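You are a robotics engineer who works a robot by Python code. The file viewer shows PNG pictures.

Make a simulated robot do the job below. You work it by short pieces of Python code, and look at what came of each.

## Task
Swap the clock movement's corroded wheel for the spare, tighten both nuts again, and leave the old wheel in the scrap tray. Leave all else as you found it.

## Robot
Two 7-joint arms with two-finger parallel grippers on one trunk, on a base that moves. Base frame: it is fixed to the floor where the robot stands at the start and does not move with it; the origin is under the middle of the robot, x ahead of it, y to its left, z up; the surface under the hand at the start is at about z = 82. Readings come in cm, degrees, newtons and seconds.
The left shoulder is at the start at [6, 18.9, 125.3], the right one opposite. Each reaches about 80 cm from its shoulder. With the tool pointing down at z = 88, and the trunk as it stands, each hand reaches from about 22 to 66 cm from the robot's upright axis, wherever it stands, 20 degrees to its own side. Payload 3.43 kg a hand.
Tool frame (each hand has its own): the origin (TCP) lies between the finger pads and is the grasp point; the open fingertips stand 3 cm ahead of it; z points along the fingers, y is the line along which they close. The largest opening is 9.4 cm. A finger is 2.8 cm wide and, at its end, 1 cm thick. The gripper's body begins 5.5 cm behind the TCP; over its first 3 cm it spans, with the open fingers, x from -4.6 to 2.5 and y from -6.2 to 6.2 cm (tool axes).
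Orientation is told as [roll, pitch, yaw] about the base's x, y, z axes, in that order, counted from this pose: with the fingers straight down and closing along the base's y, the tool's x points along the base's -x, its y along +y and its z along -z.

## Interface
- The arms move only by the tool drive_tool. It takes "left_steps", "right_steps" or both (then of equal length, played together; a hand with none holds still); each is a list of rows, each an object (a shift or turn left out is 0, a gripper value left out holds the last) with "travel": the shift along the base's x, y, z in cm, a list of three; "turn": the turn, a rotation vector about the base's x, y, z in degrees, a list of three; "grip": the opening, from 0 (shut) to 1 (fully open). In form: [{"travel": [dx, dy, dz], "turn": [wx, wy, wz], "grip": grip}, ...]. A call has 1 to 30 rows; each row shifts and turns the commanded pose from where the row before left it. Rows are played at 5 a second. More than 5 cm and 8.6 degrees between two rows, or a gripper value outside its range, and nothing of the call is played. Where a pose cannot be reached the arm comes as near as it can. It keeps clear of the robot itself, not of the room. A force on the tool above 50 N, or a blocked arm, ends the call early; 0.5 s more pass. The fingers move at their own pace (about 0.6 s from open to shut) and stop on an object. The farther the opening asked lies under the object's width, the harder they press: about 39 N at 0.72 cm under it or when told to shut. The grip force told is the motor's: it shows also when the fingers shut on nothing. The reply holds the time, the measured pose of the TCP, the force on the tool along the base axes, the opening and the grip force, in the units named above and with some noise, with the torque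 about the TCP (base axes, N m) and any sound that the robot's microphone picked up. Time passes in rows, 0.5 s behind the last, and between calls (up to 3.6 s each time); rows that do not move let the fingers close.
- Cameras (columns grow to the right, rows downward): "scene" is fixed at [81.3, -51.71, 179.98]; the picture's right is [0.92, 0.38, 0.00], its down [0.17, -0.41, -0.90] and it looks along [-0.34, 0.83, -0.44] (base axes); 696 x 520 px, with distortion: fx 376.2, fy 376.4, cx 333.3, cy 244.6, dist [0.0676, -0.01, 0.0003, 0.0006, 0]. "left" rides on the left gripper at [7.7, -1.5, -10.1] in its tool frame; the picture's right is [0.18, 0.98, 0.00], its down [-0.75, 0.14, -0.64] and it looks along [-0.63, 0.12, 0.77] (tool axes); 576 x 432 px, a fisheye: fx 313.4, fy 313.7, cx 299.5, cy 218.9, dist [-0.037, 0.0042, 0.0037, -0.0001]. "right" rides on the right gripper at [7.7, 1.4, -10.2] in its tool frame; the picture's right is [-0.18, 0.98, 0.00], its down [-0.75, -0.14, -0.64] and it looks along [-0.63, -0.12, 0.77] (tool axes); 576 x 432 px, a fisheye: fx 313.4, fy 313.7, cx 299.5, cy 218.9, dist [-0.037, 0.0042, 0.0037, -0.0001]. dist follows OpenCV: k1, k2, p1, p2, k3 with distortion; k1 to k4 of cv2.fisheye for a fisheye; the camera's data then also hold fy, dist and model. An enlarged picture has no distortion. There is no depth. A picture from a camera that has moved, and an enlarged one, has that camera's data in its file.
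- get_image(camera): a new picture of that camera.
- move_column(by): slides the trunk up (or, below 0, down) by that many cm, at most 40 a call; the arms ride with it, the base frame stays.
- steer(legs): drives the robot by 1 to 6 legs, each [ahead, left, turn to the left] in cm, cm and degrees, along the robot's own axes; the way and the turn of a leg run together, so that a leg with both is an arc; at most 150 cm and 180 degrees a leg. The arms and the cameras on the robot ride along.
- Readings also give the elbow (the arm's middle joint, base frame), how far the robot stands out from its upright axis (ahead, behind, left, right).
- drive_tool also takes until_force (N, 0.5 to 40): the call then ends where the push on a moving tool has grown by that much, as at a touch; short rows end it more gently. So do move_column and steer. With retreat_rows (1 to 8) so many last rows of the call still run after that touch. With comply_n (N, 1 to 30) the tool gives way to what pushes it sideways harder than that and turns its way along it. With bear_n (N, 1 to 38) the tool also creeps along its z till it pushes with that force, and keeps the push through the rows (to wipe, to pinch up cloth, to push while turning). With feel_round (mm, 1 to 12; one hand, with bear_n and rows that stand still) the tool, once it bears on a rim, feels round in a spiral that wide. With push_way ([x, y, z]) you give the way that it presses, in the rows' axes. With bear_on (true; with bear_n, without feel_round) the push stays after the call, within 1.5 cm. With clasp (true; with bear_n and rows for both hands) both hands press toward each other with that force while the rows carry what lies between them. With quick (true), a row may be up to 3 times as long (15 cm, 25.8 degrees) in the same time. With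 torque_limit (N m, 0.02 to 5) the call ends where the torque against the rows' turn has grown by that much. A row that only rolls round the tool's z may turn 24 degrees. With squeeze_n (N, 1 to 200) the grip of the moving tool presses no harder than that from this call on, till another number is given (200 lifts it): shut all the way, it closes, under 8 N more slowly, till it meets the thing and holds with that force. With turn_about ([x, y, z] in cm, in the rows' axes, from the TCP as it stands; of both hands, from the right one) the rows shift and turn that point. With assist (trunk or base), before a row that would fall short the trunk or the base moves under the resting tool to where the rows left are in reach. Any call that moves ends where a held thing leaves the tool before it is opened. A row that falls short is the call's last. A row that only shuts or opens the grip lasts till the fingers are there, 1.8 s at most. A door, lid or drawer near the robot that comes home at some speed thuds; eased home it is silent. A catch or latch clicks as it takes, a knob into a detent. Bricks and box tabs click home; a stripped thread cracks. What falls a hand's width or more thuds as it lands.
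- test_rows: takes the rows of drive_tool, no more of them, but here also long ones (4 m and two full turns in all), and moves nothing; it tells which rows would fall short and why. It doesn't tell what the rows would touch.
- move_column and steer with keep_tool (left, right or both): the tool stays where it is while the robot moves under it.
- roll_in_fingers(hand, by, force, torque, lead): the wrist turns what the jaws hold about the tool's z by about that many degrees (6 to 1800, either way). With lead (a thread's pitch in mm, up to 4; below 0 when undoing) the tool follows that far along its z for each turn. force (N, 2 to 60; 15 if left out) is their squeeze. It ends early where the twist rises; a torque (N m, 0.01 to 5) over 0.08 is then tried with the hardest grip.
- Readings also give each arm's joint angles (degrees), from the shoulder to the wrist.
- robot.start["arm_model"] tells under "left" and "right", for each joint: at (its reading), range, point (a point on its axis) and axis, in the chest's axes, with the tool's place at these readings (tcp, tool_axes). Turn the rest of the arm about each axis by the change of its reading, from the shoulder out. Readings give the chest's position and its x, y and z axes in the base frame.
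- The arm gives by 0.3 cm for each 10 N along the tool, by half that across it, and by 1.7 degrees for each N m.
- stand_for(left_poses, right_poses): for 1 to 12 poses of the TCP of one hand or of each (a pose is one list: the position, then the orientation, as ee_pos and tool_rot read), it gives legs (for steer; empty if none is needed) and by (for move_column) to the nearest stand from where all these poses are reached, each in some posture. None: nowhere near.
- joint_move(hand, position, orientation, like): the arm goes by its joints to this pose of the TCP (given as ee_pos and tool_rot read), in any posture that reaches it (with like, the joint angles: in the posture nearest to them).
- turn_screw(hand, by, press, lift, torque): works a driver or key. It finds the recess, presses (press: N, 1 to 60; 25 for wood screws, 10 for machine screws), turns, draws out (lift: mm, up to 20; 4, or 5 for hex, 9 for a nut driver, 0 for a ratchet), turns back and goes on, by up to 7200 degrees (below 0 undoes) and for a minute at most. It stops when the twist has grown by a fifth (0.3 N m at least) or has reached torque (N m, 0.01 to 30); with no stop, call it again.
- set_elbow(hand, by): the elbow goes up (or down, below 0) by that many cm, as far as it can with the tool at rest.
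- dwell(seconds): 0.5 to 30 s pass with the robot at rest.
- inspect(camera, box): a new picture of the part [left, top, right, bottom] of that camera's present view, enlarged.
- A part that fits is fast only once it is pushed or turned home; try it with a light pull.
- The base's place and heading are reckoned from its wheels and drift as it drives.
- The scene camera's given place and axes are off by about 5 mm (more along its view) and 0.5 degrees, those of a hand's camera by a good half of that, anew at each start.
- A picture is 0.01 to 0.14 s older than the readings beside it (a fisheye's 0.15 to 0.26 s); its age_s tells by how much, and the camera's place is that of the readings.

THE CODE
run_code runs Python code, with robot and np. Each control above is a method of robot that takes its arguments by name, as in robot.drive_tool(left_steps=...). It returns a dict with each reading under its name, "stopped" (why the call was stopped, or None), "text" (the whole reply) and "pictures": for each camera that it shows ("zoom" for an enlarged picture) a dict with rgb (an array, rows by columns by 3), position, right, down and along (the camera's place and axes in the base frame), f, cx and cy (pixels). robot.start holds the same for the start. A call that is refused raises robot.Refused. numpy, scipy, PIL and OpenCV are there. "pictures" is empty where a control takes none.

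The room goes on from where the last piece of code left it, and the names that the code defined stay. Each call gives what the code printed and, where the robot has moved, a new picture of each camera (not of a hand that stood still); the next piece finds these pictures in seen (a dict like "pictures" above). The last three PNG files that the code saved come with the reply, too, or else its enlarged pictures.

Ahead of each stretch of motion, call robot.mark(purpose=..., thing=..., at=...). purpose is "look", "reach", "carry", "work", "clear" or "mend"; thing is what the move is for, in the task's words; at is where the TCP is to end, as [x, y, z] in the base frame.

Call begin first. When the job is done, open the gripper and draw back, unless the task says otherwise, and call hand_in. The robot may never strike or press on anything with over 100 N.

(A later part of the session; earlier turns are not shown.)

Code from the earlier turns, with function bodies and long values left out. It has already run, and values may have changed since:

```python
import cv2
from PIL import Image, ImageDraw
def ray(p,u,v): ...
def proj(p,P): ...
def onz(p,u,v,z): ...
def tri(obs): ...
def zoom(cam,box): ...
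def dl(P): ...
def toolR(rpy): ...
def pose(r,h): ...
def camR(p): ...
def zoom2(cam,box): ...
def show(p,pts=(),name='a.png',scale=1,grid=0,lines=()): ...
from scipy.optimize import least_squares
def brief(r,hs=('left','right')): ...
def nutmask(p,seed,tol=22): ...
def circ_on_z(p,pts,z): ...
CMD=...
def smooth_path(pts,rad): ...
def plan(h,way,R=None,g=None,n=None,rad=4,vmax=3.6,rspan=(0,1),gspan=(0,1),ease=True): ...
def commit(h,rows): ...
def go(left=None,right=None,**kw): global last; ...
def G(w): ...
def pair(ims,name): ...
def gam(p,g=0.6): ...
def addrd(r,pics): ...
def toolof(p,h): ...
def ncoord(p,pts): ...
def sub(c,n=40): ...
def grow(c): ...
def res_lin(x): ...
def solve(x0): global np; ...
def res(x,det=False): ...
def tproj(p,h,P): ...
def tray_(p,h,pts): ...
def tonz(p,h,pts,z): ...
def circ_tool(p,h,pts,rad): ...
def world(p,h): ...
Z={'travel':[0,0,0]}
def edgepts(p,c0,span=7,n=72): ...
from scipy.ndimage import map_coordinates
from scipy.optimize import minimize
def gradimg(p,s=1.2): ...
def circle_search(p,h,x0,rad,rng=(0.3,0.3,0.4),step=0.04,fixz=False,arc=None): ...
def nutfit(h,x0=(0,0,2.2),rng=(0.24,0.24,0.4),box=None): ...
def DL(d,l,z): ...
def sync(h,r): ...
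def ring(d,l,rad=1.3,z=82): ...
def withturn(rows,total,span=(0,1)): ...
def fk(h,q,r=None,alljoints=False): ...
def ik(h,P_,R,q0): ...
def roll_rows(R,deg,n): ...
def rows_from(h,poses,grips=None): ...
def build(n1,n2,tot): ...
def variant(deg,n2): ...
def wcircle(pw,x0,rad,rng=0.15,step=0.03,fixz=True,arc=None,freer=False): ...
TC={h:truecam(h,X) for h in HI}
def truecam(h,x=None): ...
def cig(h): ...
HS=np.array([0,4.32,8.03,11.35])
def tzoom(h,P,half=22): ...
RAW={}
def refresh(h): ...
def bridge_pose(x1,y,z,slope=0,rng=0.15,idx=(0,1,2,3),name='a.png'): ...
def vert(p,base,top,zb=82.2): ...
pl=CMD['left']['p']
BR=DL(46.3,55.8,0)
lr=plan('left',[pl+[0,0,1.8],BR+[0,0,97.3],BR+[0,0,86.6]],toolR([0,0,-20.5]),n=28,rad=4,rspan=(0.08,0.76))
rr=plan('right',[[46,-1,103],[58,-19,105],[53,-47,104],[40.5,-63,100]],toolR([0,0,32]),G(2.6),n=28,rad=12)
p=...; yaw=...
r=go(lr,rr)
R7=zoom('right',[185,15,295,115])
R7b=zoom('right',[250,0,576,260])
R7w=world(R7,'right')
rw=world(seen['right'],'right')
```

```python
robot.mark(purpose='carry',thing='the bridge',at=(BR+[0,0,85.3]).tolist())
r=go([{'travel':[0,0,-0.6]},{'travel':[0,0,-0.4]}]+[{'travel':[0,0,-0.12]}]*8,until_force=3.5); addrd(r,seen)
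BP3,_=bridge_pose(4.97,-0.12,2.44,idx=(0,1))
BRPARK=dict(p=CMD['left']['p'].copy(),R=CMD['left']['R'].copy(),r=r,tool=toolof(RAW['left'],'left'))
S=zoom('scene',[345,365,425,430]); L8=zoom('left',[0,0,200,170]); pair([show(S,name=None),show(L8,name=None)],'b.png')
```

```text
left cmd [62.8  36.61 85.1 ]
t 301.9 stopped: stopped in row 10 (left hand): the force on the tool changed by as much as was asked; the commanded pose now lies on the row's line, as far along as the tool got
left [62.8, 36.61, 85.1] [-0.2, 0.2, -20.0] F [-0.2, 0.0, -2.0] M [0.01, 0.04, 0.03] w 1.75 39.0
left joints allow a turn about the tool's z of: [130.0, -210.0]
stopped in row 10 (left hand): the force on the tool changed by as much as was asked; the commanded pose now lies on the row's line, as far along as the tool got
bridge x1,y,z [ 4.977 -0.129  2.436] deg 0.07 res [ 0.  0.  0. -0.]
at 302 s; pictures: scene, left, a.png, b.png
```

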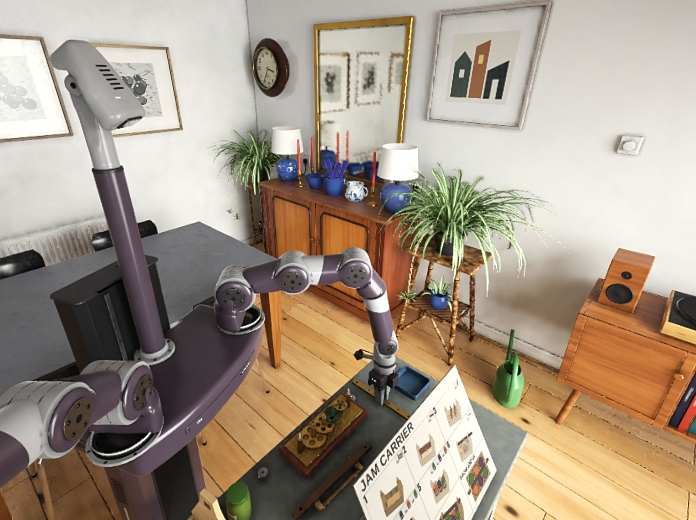

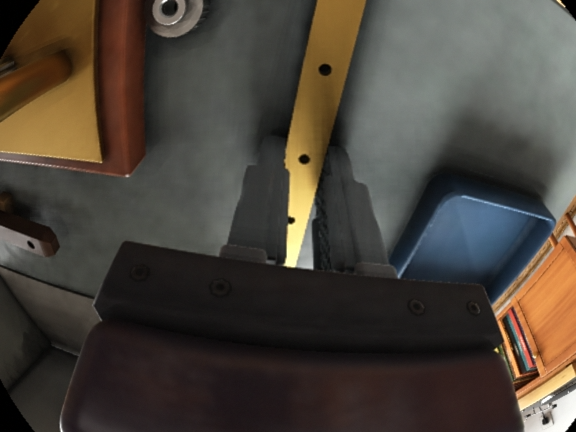

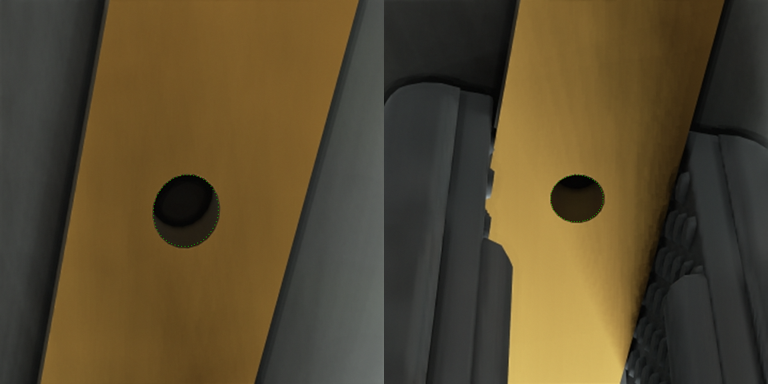

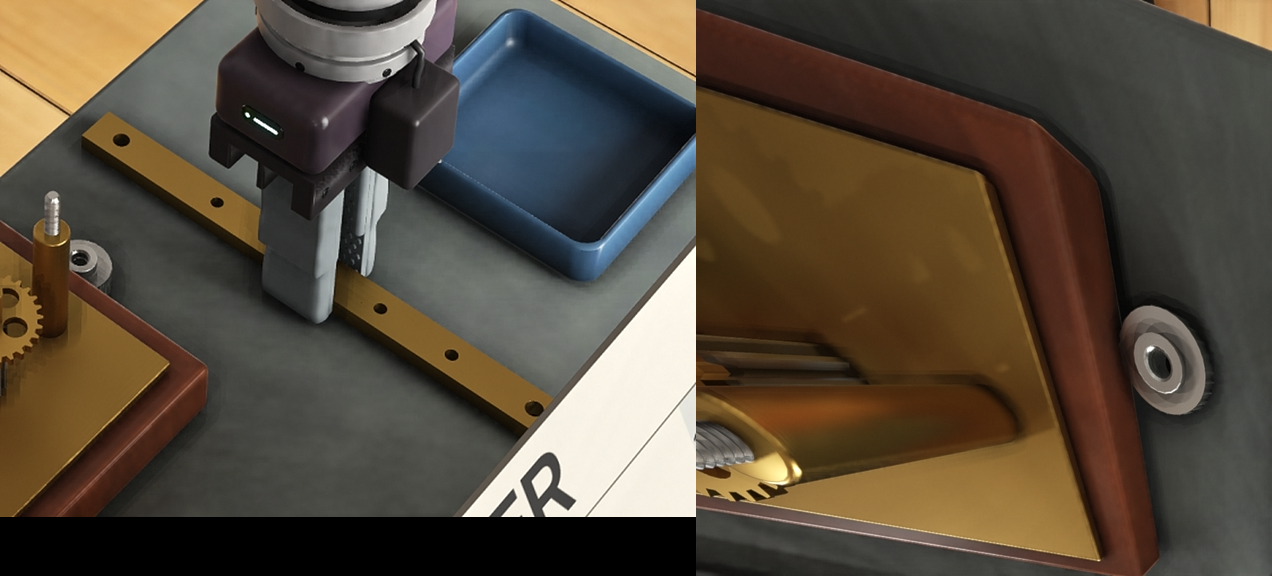

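```python
L9=zoom('left',[0,0,90,110]); L9b=zoom('left',[0,20,60,90]); S9=zoom('scene',[315,385,365,435]); S9b=zoom('scene',[285,380,375,470])
pair([show(gam(L9),name=None),show(gam(L9b),name=None)],'a.png'); pair([show(gam(S9,0.7),name=None),show(gam(S9b,0.7),name=None)],'b.png')
```

```text
at 302 s; pictures: a.png, b.png
```

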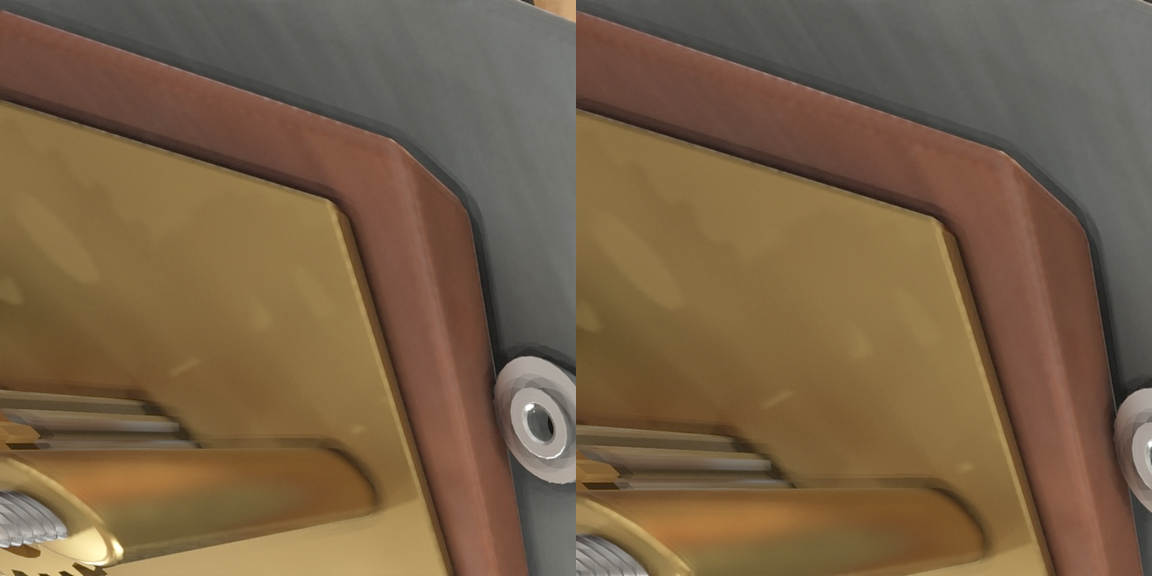

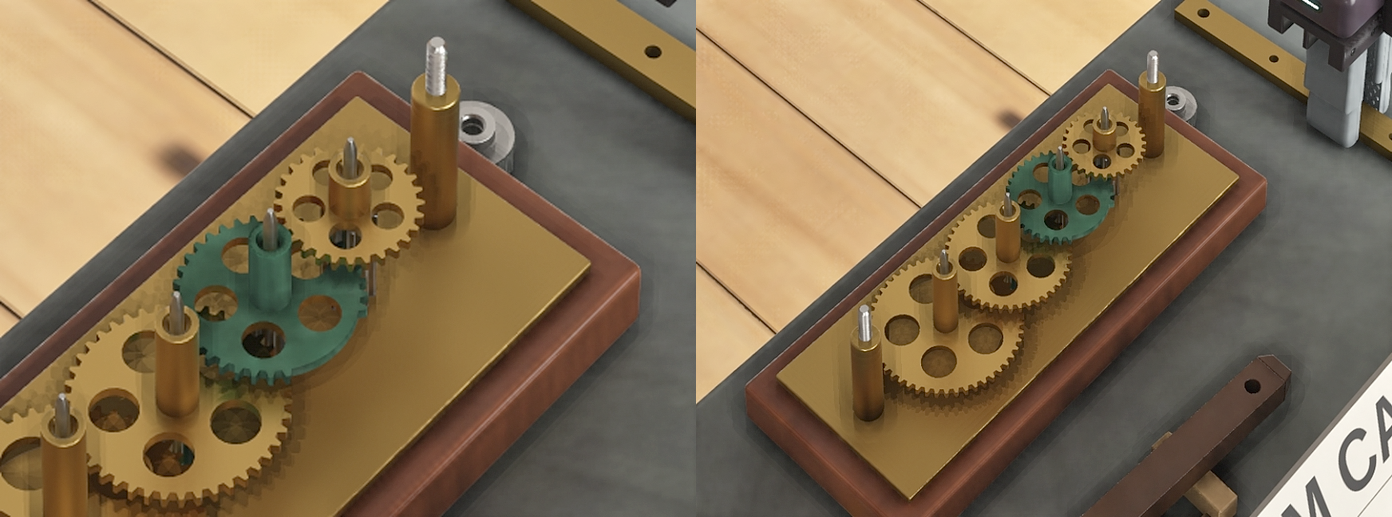

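```python
sp=onz(R7w,296,366,89.0); print('spare hub',sp,dl(sp), 'r',np.linalg.norm(onz(R7w,259,366,89.0)-onz(R7w,333,366,89.0))/2)
# grip centre seen on held things: shift the left camera's y
TC['left']=(TC['left'][0]+[0,0.10,0],TC['left'][1]); TC['right']=(TC['right'][0]+[0,0.025,0],TC['right'][1])
P4=np.array([53.14,24.72,0]); P3=np.array([51.98,21.62,0])
CMD['left']['g']=G(1.75); CMD['left']['R']=toolR([0,0,-20.0])
robot.mark(purpose='reach',thing='the small wheel above the corroded one',at=[53.14,24.72,91.6])
pl=CMD['left']['p'].copy()
lr=[dict(Z,grip=G(2.3)),dict(Z,grip=G(2.7))]
CMD['left']['g']=G(2.7)
lr+=plan('left',[pl+[0,0,13.5],P4+[0,0,98.2],P4+[0,0,96.2]],toolR([0,0,-20.5]),G(2.3),n=13,rad=4,gspan=(0.5,1))
rr=plan('right',[[sp[0],sp[1],94.5]],n=15)
tt=robot.test_rows(left_steps=lr,right_steps=rr)['text']; print(tt)
p=pl.copy()
for w in lr: p=p+w['travel']; print(dl(p).round(1),end=' ')
assert tt.startswith('every')
r=go(lr,rr); addrd(r,seen); print(r['left_joint angles'],r['right_joint angles'])
L10=zoom('left',[245,85,355,195]); R10=zoom('right',[245,85,355,195]); L10b=zoom('left',[60,30,360,200])
pair([show(gam(L10,.8),name=None),show(gam(R10,.8),name=None),show(gam(L10b,.8),name=None)],'a.png')
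```

```text
spare hub [ 38.822 -67.97   89.   ] [ 59.728 -50.593  89.   ] r 0.5757578571689331
every row is in reach
[46.5 55.9 85.1] [46.5 55.9 85.1] [46.5 55.9 85.6] [46.5 55.9 86.9] [46.5 55.9 89.2] [46.5 55.9 92.1] [46.5 55.9 95. ] [46.1 54.9 97.6] [45.2 52.3 98.5] [44.3 49.5 98.4] [43.3 46.8 98.3] [42.4 44.  98.2] [41.7 42.  97.8] [41.5 41.4 96.7] [41.5 41.4 96.2] left cmd [53.14 24.72 96.2 ]
right cmd [ 38.822 -67.97   94.5  ]
t 305.8 stopped: None
left [53.06, 24.63, 96.24] [-0.1, 0.2, -20.6] F [0.1, -0.4, 0.0] M [0.02, 0.05, 0.0] w 2.28 0.1
right [38.68, -68.0, 94.27] [0.0, 0.1, 32.4] F [-0.8, 0.3, -0.4] M [-0.01, 0.0, 0.0] w 2.66 0.2
left joints allow a turn about the tool's z of: [300.0, -360.0]
right joints allow a turn about the tool's z of: [280.0, -60.0]
[10.6, 42.8, 10.0, 127.8, 2.3, -0.5, -33.4] [74.5, 70.0, 0.2, 68.7, 0.0, 41.0, -106.8]
at 306 s; pictures: scene, right, left, a.png
```

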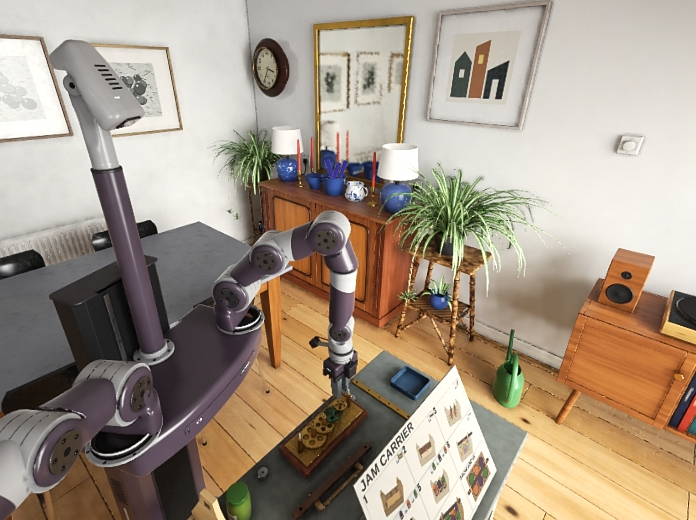

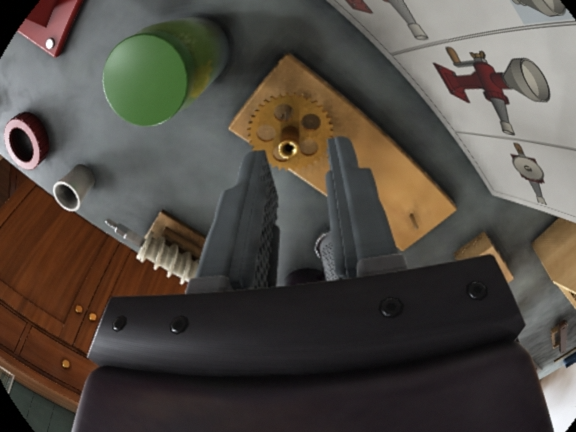

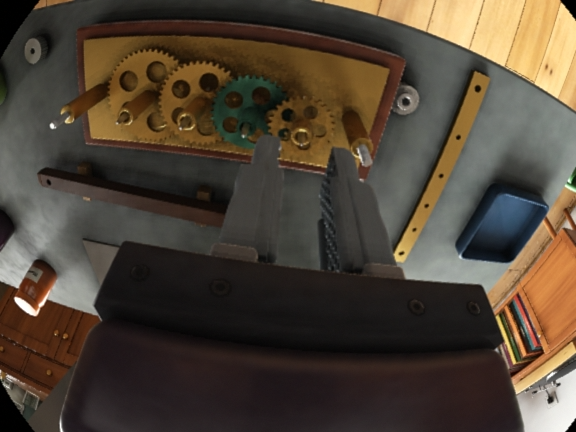

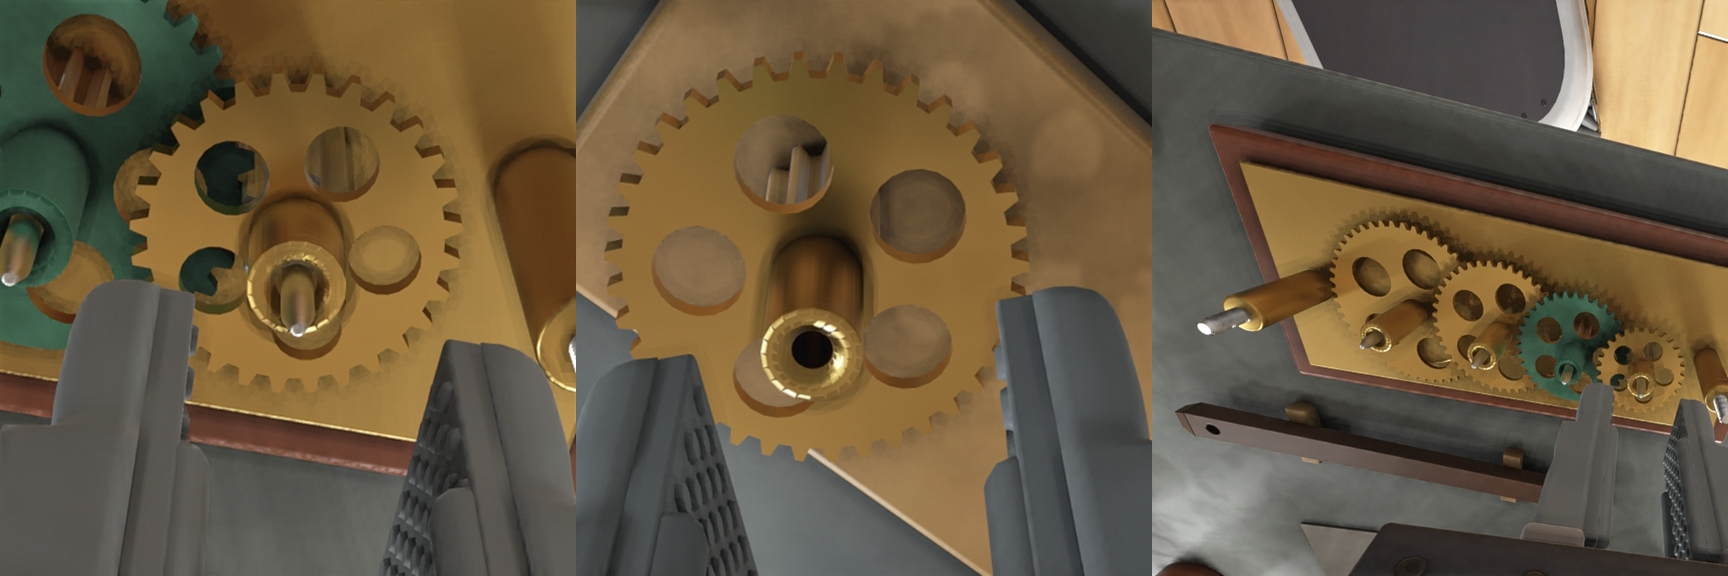

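```python
def tipfind(h,g,half=14,rad=0.07,rng=0.2):
    p=tzoom(h,g,half); u0,v0=tproj(p,h,g)[0]
    im=np.asarray(p['rgb']).astype(np.float32); k=np.linalg.norm(tproj(p,h,np.array(g)+[0,0.1,0])[0]-[u0,v0])/0.1
    b=im[...,2]; s=cv2.GaussianBlur(b,(0,0),k*0.035)-cv2.GaussianBlur(b,(0,0),k*0.12)
    yy,xx=np.mgrid[:b.shape[0],:b.shape[1]]; s[(xx-u0)**2+(yy-v0)**2>(k*rng)**2]=-999
    v,u=np.unravel_index(np.argmax(s),s.shape)
    return p,(u,v),k
def crop(p,uv,half=70,sc=2,marks=()):
    im=show(gam(p,0.8),marks,None); u,v=uv
    return im.crop((int(u-half),int(v-half),int(u+half),int(v+half))).resize((2*half*sc,2*half*sc),Image.LANCZOS)
def pins_pose(h,gs,idx,rng=0.2,name='a.png'):
    refresh(h); rays=[];ims=[]
    for g in gs:
        p,uv,k=tipfind(h,g,rng=rng); rays.append(tray_(p,h,[uv])[1][0]); ims.append(crop(p,uv,marks=[uv]))
    pair(ims,name); c=TC[h][0]; rays=np.array(rays); gs=np.array(gs); e=gs[-1]-gs[0]; a0=np.arctan2(e[1],e[0]); L=HS[list(idx)]-HS[2]
    def f(w):
        Q=c+rays*((w[2]-c[2])/rays[:,2])[:,None]; return (Q[:,:2]-(w[:2]+np.outer(L,[np.cos(w[3]),np.sin(w[3])]))).ravel()
    s=least_squares(f,[*(gs[0][:2]-L[0]*np.array([np.cos(a0),np.sin(a0)])),gs[0][2],a0])
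    pins=np.c_[s.x[:2]+np.outer(HS-HS[2],[np.cos(s.x[3]),np.sin(s.x[3])]),np.full(4,s.x[2])]
    print(h,'pin3',pins[2],'pin4',pins[3],'dir',np.degrees(s.x[3]).round(2),'res',np.abs(s.fun).max().round(3)); return pins
g4=tonz(L10,'left',[(297,329)],5.4)[0]; print(g4, tonz(L10,'left',[(9,279)],5.4),tonz(L10b,'left',[(210,347),(321,367)],5.4))
gs=[tonz(L10b,'left',[(210,347)],5.4)[0],tonz(L10b,'left',[(321,367)],5.4)[0],tonz(L10,'left',[(9,279)],5.4)[0],g4]
PT=pins_pose('left',gs,(0,1,2,3))
t,R=toolof(RAW['left'],'left'); PINW=np.array([t+R@x for x in PT]); print(PINW)
def zon(p,h,uv,xy):
    c,d=tray_(p,h,[uv]); d=d[0]; k=((np.array(xy)-c[:2])@d[:2])/(d[:2]@d[:2]); return c+k*d
print('hub4 top',zon(L10,'left',(296,290),PT[3,:2]),'disc4',zon(L10,'left',(295,234),PT[3,:2]))
```

```text
[-0.027 -0.001  5.4  ] [[-0.039 -3.263  5.4  ]] [[ -0.069 -11.216   5.4  ]
 [ -0.084  -6.964   5.4  ]]
left pin3 [-0.135 -3.305  5.532] pin4 [-0.136  0.015  5.532] dir 90.03 res 0.006
[[49.135 14.041 90.815]
 [50.65  18.086 90.823]
 [51.951 21.561 90.83 ]
 [53.115 24.67  90.836]]
hub4 top [-0.137  0.011  6.66 ] disc4 [-0.139  0.001  8.325]
at 306 s; pictures: a.png
```

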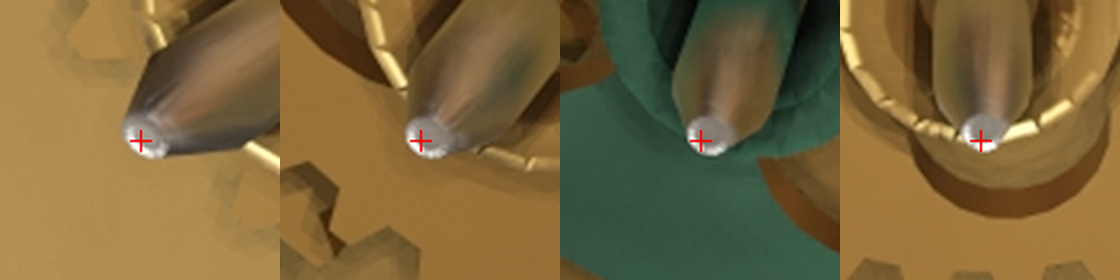

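```python
def polar(p,h,c,rr,n=1440):
    th=np.arange(n)*2*np.pi/n
    out=[]
    for r_ in rr:
        q=tproj(p,h,np.c_[c[0]+r_*np.cos(th),c[1]+r_*np.sin(th),np.full(n,c[2])])
        out.append(np.stack([map_coordinates(np.asarray(p['rgb'])[...,k].astype(float),[q[:,1],q[:,0]],order=1) for k in range(3)],1))
    return np.array(out)
def polar_img(p,h,c,r0,r1):
    a=polar(p,h,c,np.linspace(r1,r0,100)); return Image.fromarray((255*(a/255)**0.7).astype(np.uint8))
W4p=tzoom('left',[*PT[3,:2],8.3],45); W3p=tzoom('left',[*PT[2,:2],8.9],50); W2p=tzoom('left',[*PT[1,:2],9.5],55)
refresh('right')
hub=tonz(R10,'right',[(236,353)],5.3)[0]
HUBR=circle_search(L10,'left',[*PT[3,:2],6.66],0.58,(0.1,0.1,0),0.02,fixz=True); print(HUBR[:2])
for rr_ in (0.54,0.56,0.58,0.6,0.62): print(rr_,circle_search(L10,'left',[*PT[3,:2],6.66],rr_,(0.06,0.06,0),0.02,fixz=True)[:2])
R7w=world(R7,'right');R10w=world(R10,'right')
print('spare hub top',tri([(R7w,296,366),(R10w,236,353)]),'disc',tri([(R7w,317,323),(R10w,242,262)]))
pair([show(gam(W4p,.8),name=None),show(gam(W3p,.8),name=None),show(gam(W2p,.8),name=None)],'a.png')
ims=[polar_img(W4p,'left',[*PT[3,:2],8.33],1.6,2.6)]+[polar_img(W3p,'left',[*PT[2,:2],z],2.2,3.2) for z in (8.8,9.0)]+[polar_img(W2p,'left',[*PT[1,:2],z],2.6,3.6) for z in (9.4,9.7)]
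im=Image.new('RGB',(1440,105*len(ims)))
for i,x in enumerate(ims): im.paste(x,(0,105*i))
im.save('b.png')
```

```text
(array([-0.113,  0.002,  6.66 ]), np.float64(4.181049338521985))
0.54 (array([-0.062, -0.022,  6.66 ]), np.float64(3.166268939144651))
0.56 (array([-0.076,  0.003,  6.66 ]), np.float64(4.11840018622069))
0.58 (array([-0.113,  0.002,  6.66 ]), np.float64(4.181049338521985))
0.6 (array([-0.115,  0.007,  6.66 ]), np.float64(4.983928679714115))
0.62 (array([-0.117,  0.034,  6.66 ]), np.float64(3.611702141633086))
spare hub top (array([ 39.332, -68.193,  87.376]), [0.07, 0.07]) disc (array([ 39.099, -68.261,  85.285]), [0.08, 0.08])
at 306 s; pictures: a.png, b.png
```

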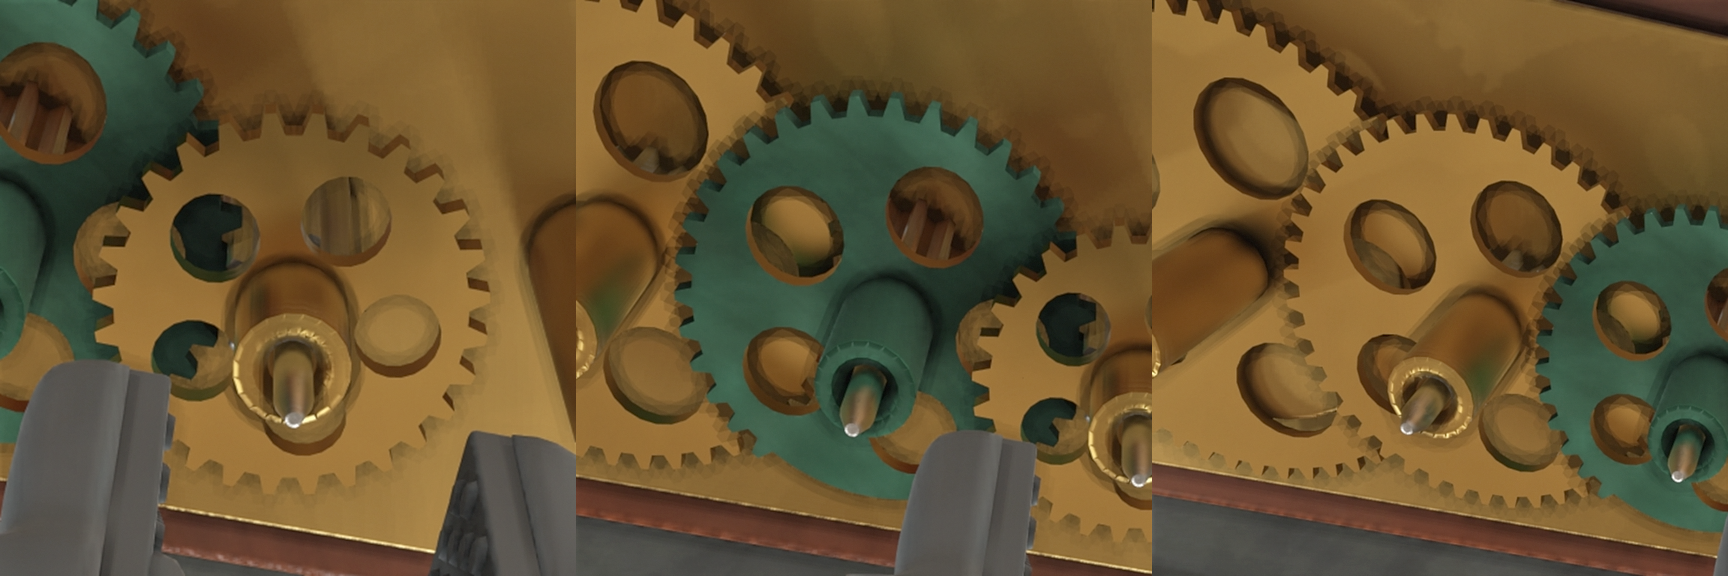

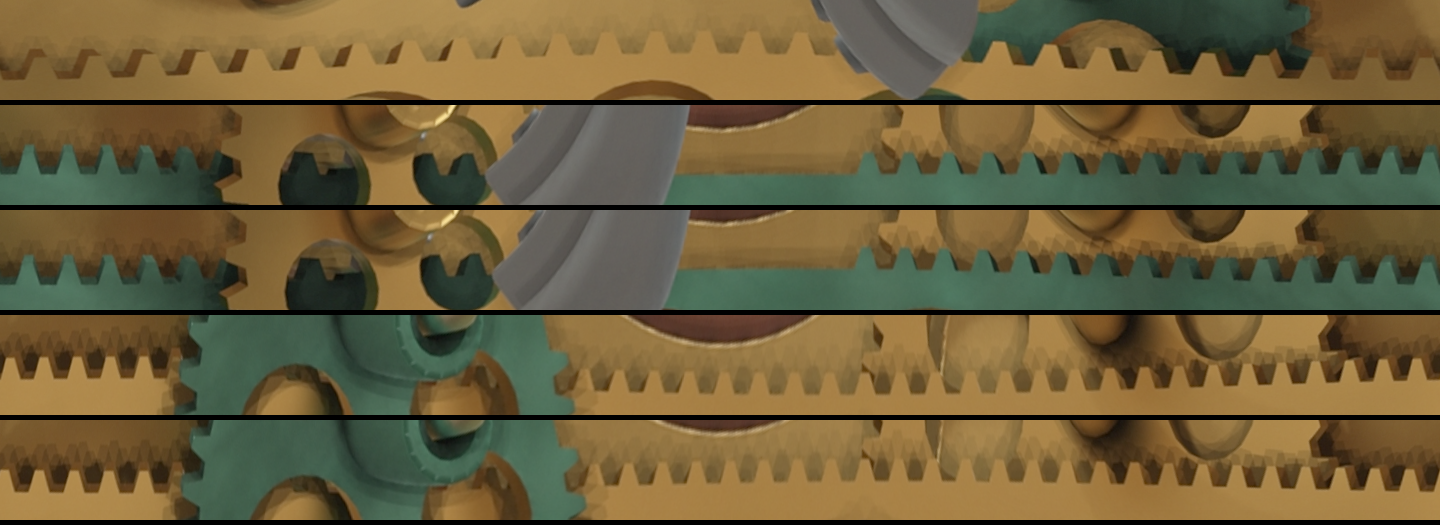

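```python
def gear_outline(N,Rt,Rr,ph,wt=0.27,wr=0.62,m=3):
    pts=[]
    for k in range(N):
        a=np.radians(ph)+2*np.pi*k/N; P_=2*np.pi/N
        pts+=[(Rr,a-wr*P_/2),(Rt,a-wt*P_/2),(Rt,a+wt*P_/2),(Rr,a+wr*P_/2)]
    pts=np.array(pts); return np.c_[pts[:,0]*np.cos(pts[:,1]),pts[:,0]*np.sin(pts[:,1])]
def gear_score(p,h,N,Rt,Rr,s=1.0,arcs=None):
    gx,gy=gradimg(p,s); H,W=gx.shape[:2]
    def sc(x,Rt=Rt,Rr=Rr,ret=False):
        o=gear_outline(N,Rt,Rr,x[3]); q=tproj(p,h,np.c_[o+x[:2],np.full(len(o),x[2])])
        if ret: return q
        a=q; b=np.roll(q,-1,0); t=b-a; n=np.c_[t[:,1],-t[:,0]]; n/=np.linalg.norm(n,axis=1)[:,None]
        ok=np.ones(len(a),bool)
        if arcs is not None:
            an=np.degrees(np.arctan2(o[:,1],o[:,0]))%360; ok=np.zeros(len(a),bool)
            for lo,hi in arcs: ok|=(an>=lo)&(an<=hi)
        tot=0
        for f in (0.25,0.5,0.75):
            m=(a+f*t)[ok]
            v=np.stack([map_coordinates(gx[...,k],[m[:,1],m[:,0]],order=1)*n[ok,0]+map_coordinates(gy[...,k],[m[:,1],m[:,0]],order=1)*n[ok,1] for k in range(3)],1)
            tot+=np.mean(np.sqrt(np.linalg.norm(v,axis=1)))
        return -tot/3
    return sc
def gearfit(p,h,N,Rt,Rr,c0,rng=0.1,zr=0.3,arcs=None,free='xyz',step=0.05):
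    c0=np.array(c0,float); dv=c0-TC[h][0]; dv/=dv[2]; sc=gear_score(p,h,N,Rt,Rr,2.0,arcs)
    if free=='z': cand=[np.r_[c0+[0,0,d],ph] for d in np.arange(-zr,zr+1e-6,0.05) for ph in np.arange(0,360/N,360/N/8)]
    else: cand=[np.r_[c0+[a,b,0]+dv*d,ph] for a in np.arange(-rng,rng+1e-6,step) for b in np.arange(-rng,rng+1e-6,step) for d in np.arange(-zr,zr+1e-6,0.3) for ph in np.arange(0,360/N,360/N/6)]
    v=[sc(x) for x in cand]; sc=gear_score(p,h,N,Rt,Rr,1.0,arcs); best=None
    B=np.array([[0,0,.05,0],[0,0,0,.6]]) if free=='z' else np.array([[.02,0,0,0],[0,.02,0,0],[*(dv*.15),0],[0,0,0,.6]])
    for i in np.argsort(v)[:4]:
        s=minimize(lambda y:sc(cand[i]+y@B),np.zeros(len(B)),method='Nelder-Mead',options=dict(initial_simplex=np.r_[np.zeros((1,len(B))),np.eye(len(B))],xatol=0.03,fatol=1e-3)); s.w=cand[i]+s.x@B
        if best is None or s.fun<best.fun: best=s
    x=best.w; x[3]%=360/N; im=show(gam(p,.8),[],None); d=ImageDraw.Draw(im)
    for u,v in sc(x,ret=True): d.ellipse([u-1,v-1,u+1,v+1],fill=(255,0,0))
    return x,-best.fun,im
x3,e,im3=gearfit(W3p,'left',36,2.80,2.5,[*PT[2,:2],8.8],free='z',arcs=[(0,50),(215,360)]);print('W3',x3,e)
sc=gear_score(W3p,'left',36,2.8,2.5,1.0,[(0,50),(215,360)]); s=minimize(lambda y:sc(np.r_[x3[:2],y[2],y[3]],y[0],y[1]),[2.8,2.5,x3[2],x3[3]],method='Nelder-Mead',options=dict(initial_simplex=np.array([2.8,2.5,x3[2],x3[3]])+np.r_[np.zeros((1,4)),np.diag([.02,.02,.04,.4])])); print(s.x,s.fun); RT3,RR3=s.x[:2]
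for N in (41,42,43):
    x2,e,im2=gearfit(W2p,'left',N,RT3+(N-36)*0.074,RR3+(N-36)*0.074,[*PT[1,:2],9.55],free='z',arcs=[(0,40),(150,360)]);print('W2',N,x2,e)
for N in (27,28,29,30):
    x4,e,im4=gearfit(W4p,'left',N,RT3+(N-36)*0.074,RR3+(N-36)*0.074,[*PT[3,:2],8.05],free='z',arcs=[(0,200),(245,360)]);print('W4',N,x4,e)
for N in (35,36,37):
    xs,e,ims_=gearfit(R10,'right',N,RT3,RR3,tonz(R10,'right',[(242,262)],8.5)[0],zr=0.9);print('spare',N,xs,e)
    if N==36: XS=xs;imS=ims_
pair([im3,imS],'a.png')
```

```text
W3 [-0.135 -3.305  8.805  6.975] 3.305157730111643
[2.722 2.505 8.797 7.011] -4.022642103104004
W2 41 [-0.133 -7.015  9.74   0.827] 2.731868217536593
W2 42 [-0.133 -7.015  9.628  1.492] 3.522959683617703
W2 43 [-0.133 -7.015  9.777  6.664] 2.8966074877409143
W4 27 [-0.136  0.015  8.226  9.501] 2.150855189656529
W4 28 [-0.136  0.015  8.008  8.955] 3.366432016954725
W4 29 [-0.136  0.015  7.74   8.215] 1.9200715679687246
W4 30 [-0.136  0.015  8.344  7.93 ] 1.6697381803075146
spare 35 [-0.482 -0.823  8.623  7.175] 2.0767507813496375
spare 36 [-0.521 -0.825  8.465  7.098] 2.9617806410883376
spare 37 [-0.337 -0.85   8.058  9.373] 2.0369689020719703
at 306 s; pictures: a.png
```

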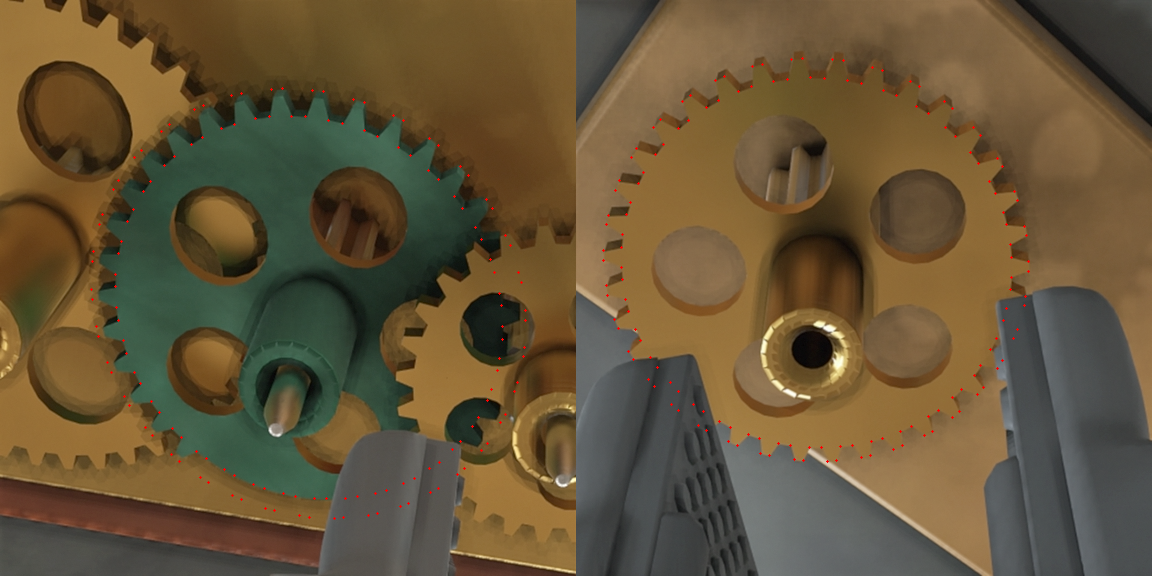

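```python
sc=gear_score(R10,'right',36,2.75,RR3,1.0,[(0,105),(135,225),(270,360)]); dv=XS[:3]-TC['right'][0]; dv/=dv[2]
B=np.array([[.02,0,0,0,0],[0,.02,0,0,0],[*(dv*.15),0,0],[0,0,0,.6,0],[0,0,0,0,.03]]); w0=np.r_[XS,2.76]
s=minimize(lambda y:sc((w0+y@B)[:4],(w0+y@B)[4]),np.zeros(5),method='Nelder-Mead',options=dict(initial_simplex=np.r_[np.zeros((1,5)),np.eye(5)])); w=w0+s.x@B; print(w,s.fun)
print('hub top via disc axis',zon(R10,'right',(236,353),w[:2]), circle_search(R10,'right',tonz(R10,'right',[(236,353)],6.4)[0],0.6,(0.06,0.06,0.4),0.03)[:2])
x2,e,im2=gearfit(W2p,'left',42,RT3+6*0.075,RR3+6*0.075,[*PT[1,:2],9.55],free='z',arcs=[(0,40),(150,360)]);print('W2',x2,e)
x4,e,im4=gearfit(W4p,'left',28,RT3-8*0.075,RR3-8*0.075,[*PT[3,:2],8.05],free='z',arcs=[(0,200),(245,360)]);print('W4',x4,e)
PH0=dict(W2=x2[3],W3=7.0,W4=x4[3],rowdir=90.03)
for uv,k in [((93,48),'g')]: pass
def holes_phase(p,h,uvs,c):
    Q=tonz(p,h,uvs,c[2])-c; a=np.degrees(np.arctan2(Q[:,1],Q[:,0])); return a,a%72,np.linalg.norm(Q[:,:2],axis=1)
print('old holes',holes_phase(W3p,'left',[(219,235),(359,217),(213,371)],np.r_[PT[2,:2],8.8]))
print('spare holes',holes_phase(R10,'right',[(208,164),(342,216),(332,346),(123,270)],w[:3]))
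print('w4 holes',holes_phase(W4p,'left',[(215,238),(346,221),(398,336)],np.r_[PT[3,:2],8.03]))
```

```text
[-0.522 -0.825  8.467  7.086  2.724] -3.173694636861928
hub top via disc axis [-0.523 -0.821  6.419] (array([-0.574, -0.844,  6.476]), np.float64(4.256912368566676))
W2 [-0.133 -7.015  9.641  1.551] 3.384595524458773
W4 [-0.136  0.015  8.013  8.918] 3.7019614740391034
old holes (array([ -53.418,   18.2  , -125.784]), array([18.582, 18.2  , 18.216]), array([1.524, 1.532, 1.507]))
spare holes (array([ -3.297,  67.824, 139.047, -75.045]), array([68.703, 67.824, 67.047, 68.955]), array([1.528, 1.531, 1.525, 1.51 ]))
w4 holes (array([-54.205,  17.62 ,  90.047]), array([17.795, 17.62 , 18.047]), array([1.166, 1.166, 1.165]))
at 306 s; pictures: none, as the robot has not moved
```

```python
SPARE0=w.copy()
dL=CMD['left']['R']@np.array([-0.12,0.01,4.85]); dR=CMD['right']['R']@np.array([-0.53,-0.83,5.1])
pl=CMD['left']['p'];pr=CMD['right']['p']
lr=plan('left',[pl+[dL[0],dL[1],-1.5],pl+dL],g=G(2.0),n=6,rad=1)
rr=plan('right',[pr+[dR[0],dR[1],-2.0],pr+dR],g=G(2.2),n=6,rad=1.2,gspan=(0.4,1))
print(robot.test_rows(left_steps=lr,right_steps=rr)['text'])
robot.mark(purpose='reach',thing='the small wheel and the spare wheel',at=(pl+dL).tolist())
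r=go(lr,rr,until_force=5); addrd(r,seen); print(r['left_joint angles'],r['right_joint angles'])
refresh('left');refresh('right')
Lq=tzoom('left',[0,0,3.15],60); Rq=tzoom('right',[0,0,3.35],70)
xl,e,iml=gearfit(Lq,'left',28,RT3-0.6,RR3-0.6,[0,0,3.15],rng=0.15,zr=0.3,arcs=[(0,45),(150,200),(315,360)]);print('W4',xl,e)
xr,e,imr=gearfit(Rq,'right',36,RT3,RR3,[0,0,3.35],rng=0.15,zr=0.3,arcs=[(0,50),(160,210),(310,360)]);print('spare',xr,e)
pair([iml,imr],'a.png')
```

```text
every row is in reach
left cmd [53.256 24.687 91.35 ]
right cmd [ 39.711 -68.393  89.4  ]
t 308.4 stopped: None
left [53.12, 24.63, 91.5] [0.0, 0.4, -20.5] F [-0.9, 0.8, 2.3] M [0.03, 0.0, 0.01] w 2.08 0.8
right [39.35, -68.42, 89.08] [-0.1, 0.3, 32.2] F [0.4, -0.3, 0.5] M [-0.05, 0.01, -0.02] w 2.27 0.1
left joints allow a turn about the tool's z of: [140.0, -200.0]
right joints allow a turn about the tool's z of: [270.0, -60.0]
[10.3, 51.4, 12.7, 121.7, 0.5, -5.4, -31.4] [73.8, 79.0, 0.1, 60.6, -0.2, 40.0, -105.9]
W4 [-0.019  0.023  3.094  8.932] 2.9073473151452114
spare [-0.081 -0.081  3.354  7.076] 2.867597319114337
at 308 s; pictures: scene, right, left, a.png
```

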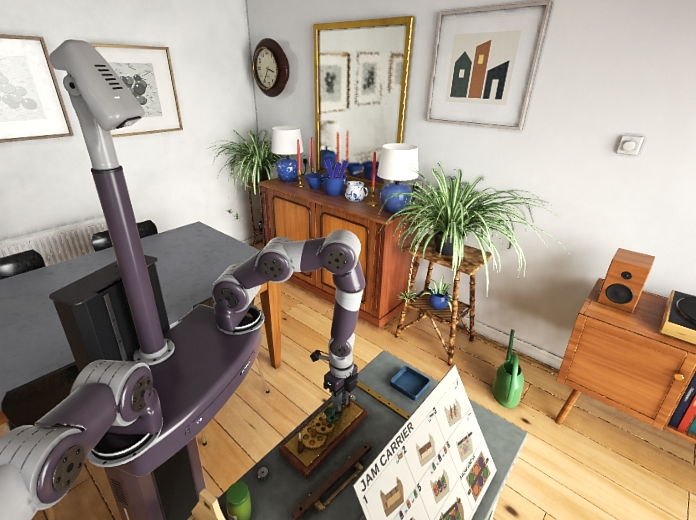

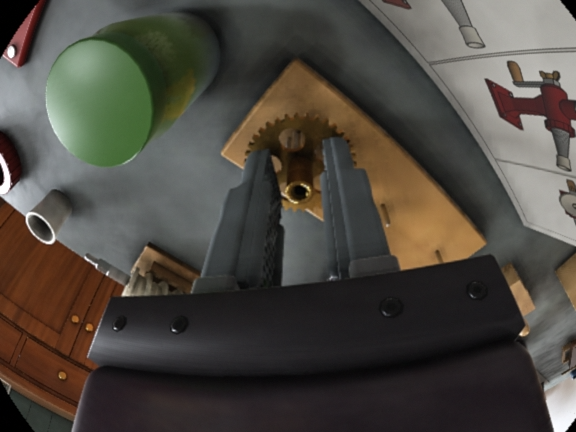

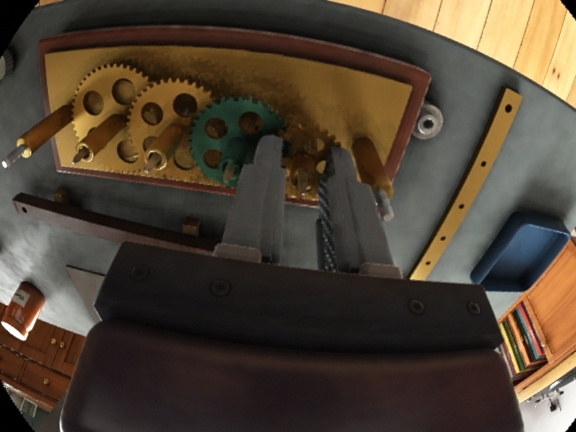

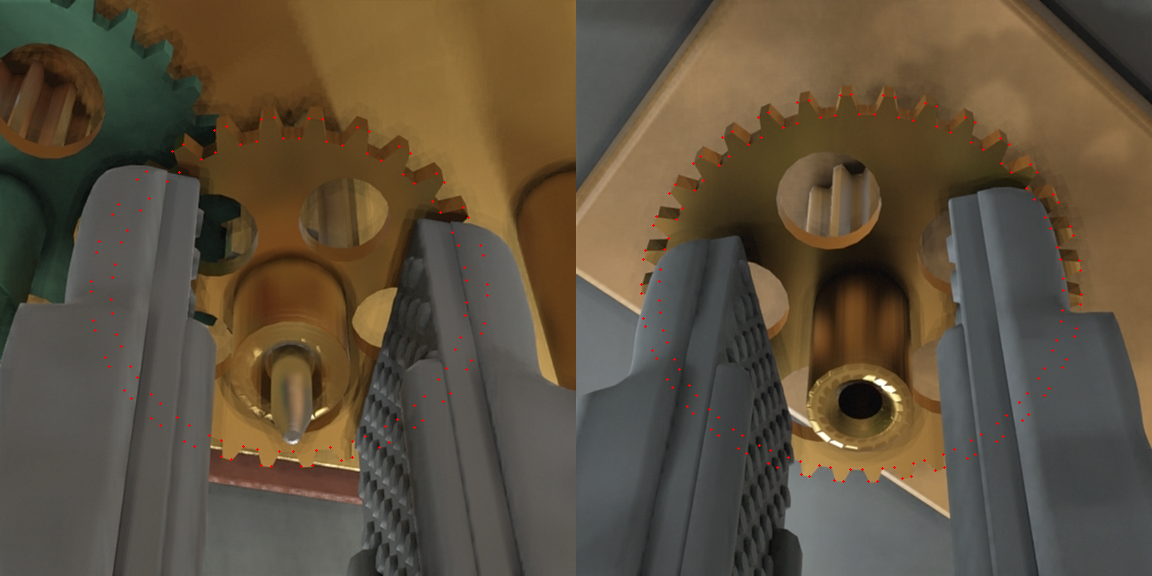

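```python
dL=CMD['left']['R']@np.array([-0.02,0.02,-0.1]); dR=CMD['right']['R']@np.array([-0.08,-0.08,0.0])
r=go([{'travel':dL.tolist()},dict(Z,grip=0),Z,Z,Z],[{'travel':dR.tolist()},dict(Z,grip=0),Z,Z,Z],squeeze_n=30); addrd(r,seen)
print([l for l in r['text'].split('\n') if 'mean' in l])
RT3=2.78
def held(h,N,c0,arcs=None,rng=0.1,zr=0.0):
    refresh(h); p=tzoom(h,[0,0,c0[2]],60 if N==28 else 70)
    arcs=arcs or ([(0,45),(160,200),(315,360)] if N==28 else [(0,55),(165,200),(305,360)])
    x,e,im=gearfit(p,h,N,RT3+(N-36)*0.075,RR3+(N-36)*0.075,c0,rng=rng,zr=zr,arcs=arcs); print(h,'wheel',N,x,round(e,2)); return x,p,im
HL0=held('left',28,[0,0,3.2]);HR0=held('right',36,[0,0,3.35]); pair([HL0[2],HR0[2]],'a.png')
W4GRIP=dict(cmd={k:np.copy(v) for k,v in CMD['left'].items()},r=r,raw=RAW['left'])
```

```text
left cmd [53.282 24.699 91.45 ]
right cmd [ 39.821 -68.418  89.4  ]
t 309.9 stopped: None
left [53.2, 24.56, 91.41] [-0.2, 0.2, -20.5] F [1.5, 0.8, 0.3] M [0.03, -0.08, 0.02] w 1.13 25.9
right [39.61, -68.46, 89.08] [0.2, 0.3, 32.3] F [0.1, -0.4, 0.1] M [-0.01, 0.02, 0.0] w 1.1 24.2
left joints allow a turn about the tool's z of: [140.0, -200.0]
right joints allow a turn about the tool's z of: [270.0, -60.0]
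['left_mean force: [1.27, -0.15, 0.02]', 'right_mean force: [0.26, 0.29, 0.25]']
left wheel 28 [ 0.039 -0.01   3.26  12.608] 2.14
right wheel 36 [ 0.034 -0.031  3.316  7.489] 2.31
at 310 s; pictures: scene, right, left, a.png
```

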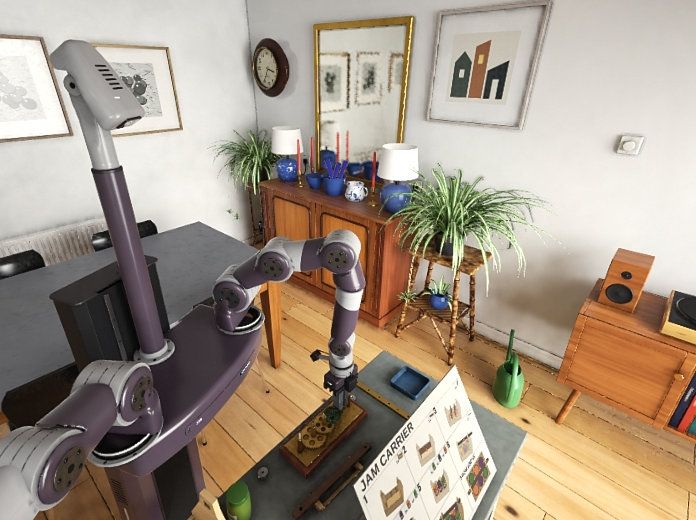

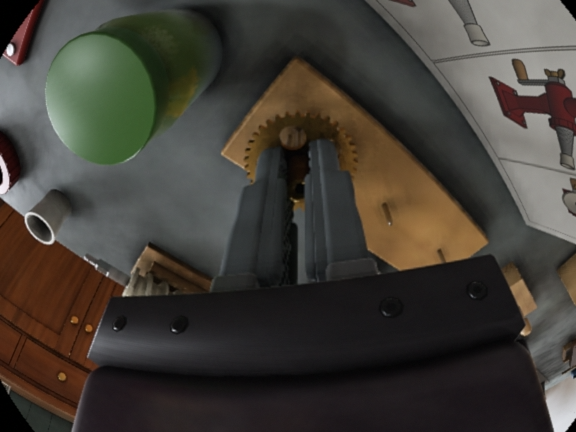

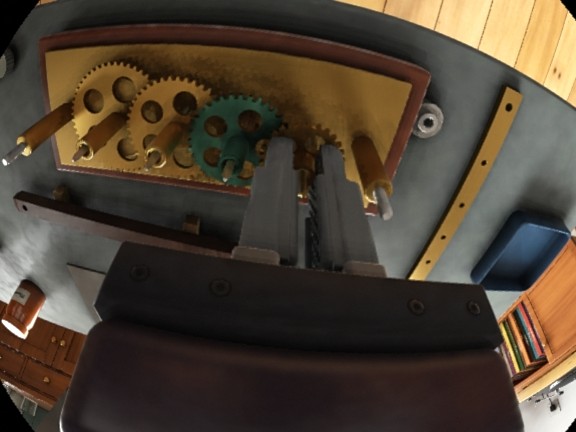

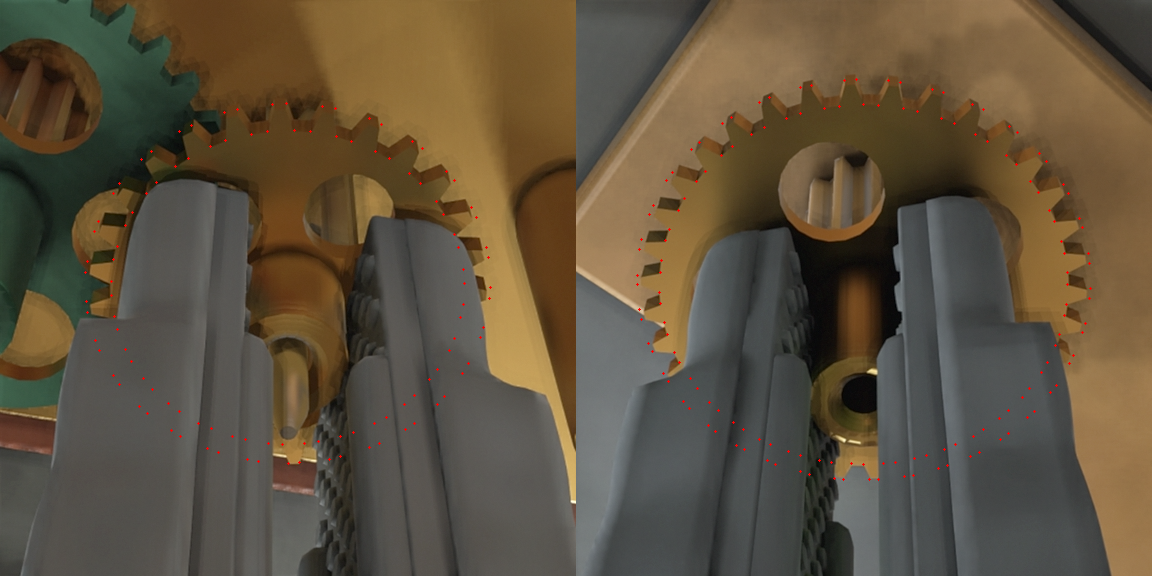

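```python
def tipfind(h,g,half=14,rad=0.072,rng=0.2):
    g=np.array(g,float); p=tzoom(h,g,half); u0,v0=tproj(p,h,g)[0]
    im=np.asarray(p['rgb']).astype(np.float32); k=np.linalg.norm(tproj(p,h,g+[0,0.1,0])[0]-[u0,v0])/0.1
    b=im[...,2]; s=cv2.GaussianBlur(b,(0,0),k*0.05)-cv2.GaussianBlur(b,(0,0),k*0.13)
    yy,xx=np.mgrid[:b.shape[0],:b.shape[1]]; s[(xx-u0)**2+(yy-v0)**2>(k*rng)**2]=-999
    v,u=np.unravel_index(np.argmax(s),s.shape)
    x,e,q=circle_search(p,h,tonz(p,h,[(u,v)],g[2])[0],rad,(0.03,0.03,0),0.01,fixz=True)
    return p,tuple(tproj(p,h,x)[0]),k
def pins_guess(h):
    t,R=toolof(RAW[h],h); return (PINW-t)@R
refresh('left'); gs=pins_guess('left'); print(gs)
PT_G4=pins_pose('left',gs,(0,1,2,3),rng=0.3)
robot.mark(purpose='carry',thing='the small wheel and the spare wheel',at=(DL(51,49,89)).tolist())
up=[0.2,0.4,0.5,0.5,0.5,0.5]+[0.5]*9
r=go([{'travel':[0,0,d]} for d in up],[{'travel':[0,0,d]} for d in up],until_force=7); addrd(r,seen)
HL1=held('left',28,[0,0,3.2]);HR1=held('right',36,[0,0,3.35]); S=zoom('scene',[315,375,365,425]); pair([HL1[2],HR1[2],show(gam(S,.7),name=None)],'b.png')
```

```text
[[  0.024 -11.348   0.84 ]
 [  0.028  -7.028   0.824]
 [  0.031  -3.318   0.811]
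 [  0.033   0.002   0.798]]
left pin3 [ 0.098 -3.202  0.543] pin4 [0.042 0.118 0.543] dir 90.96 res 0.1
left cmd [53.282 24.699 98.55 ]
right cmd [ 39.821 -68.418  96.5  ]
t 313.5 stopped: None
left [53.1, 24.56, 98.66] [-0.1, 0.3, -20.5] F [-0.3, -0.9, -0.1] M [-0.02, -0.02, 0.02] w 1.13 26.2
right [39.56, -68.52, 96.29] [0.2, 0.3, 32.3] F [0.2, 0.8, -0.9] M [-0.01, -0.02, -0.03] w 1.1 24.9
left joints allow a turn about the tool's z of: [150.0, -210.0]
right joints allow a turn about the tool's z of: [270.0, -60.0]
left wheel 28 [ 0.074 -0.034  3.168 12.428] 2.36
right wheel 36 [-0.087 -0.062  3.834  7.502] 3.28
at 314 s; pictures: scene, right, left, a.png, b.png
```

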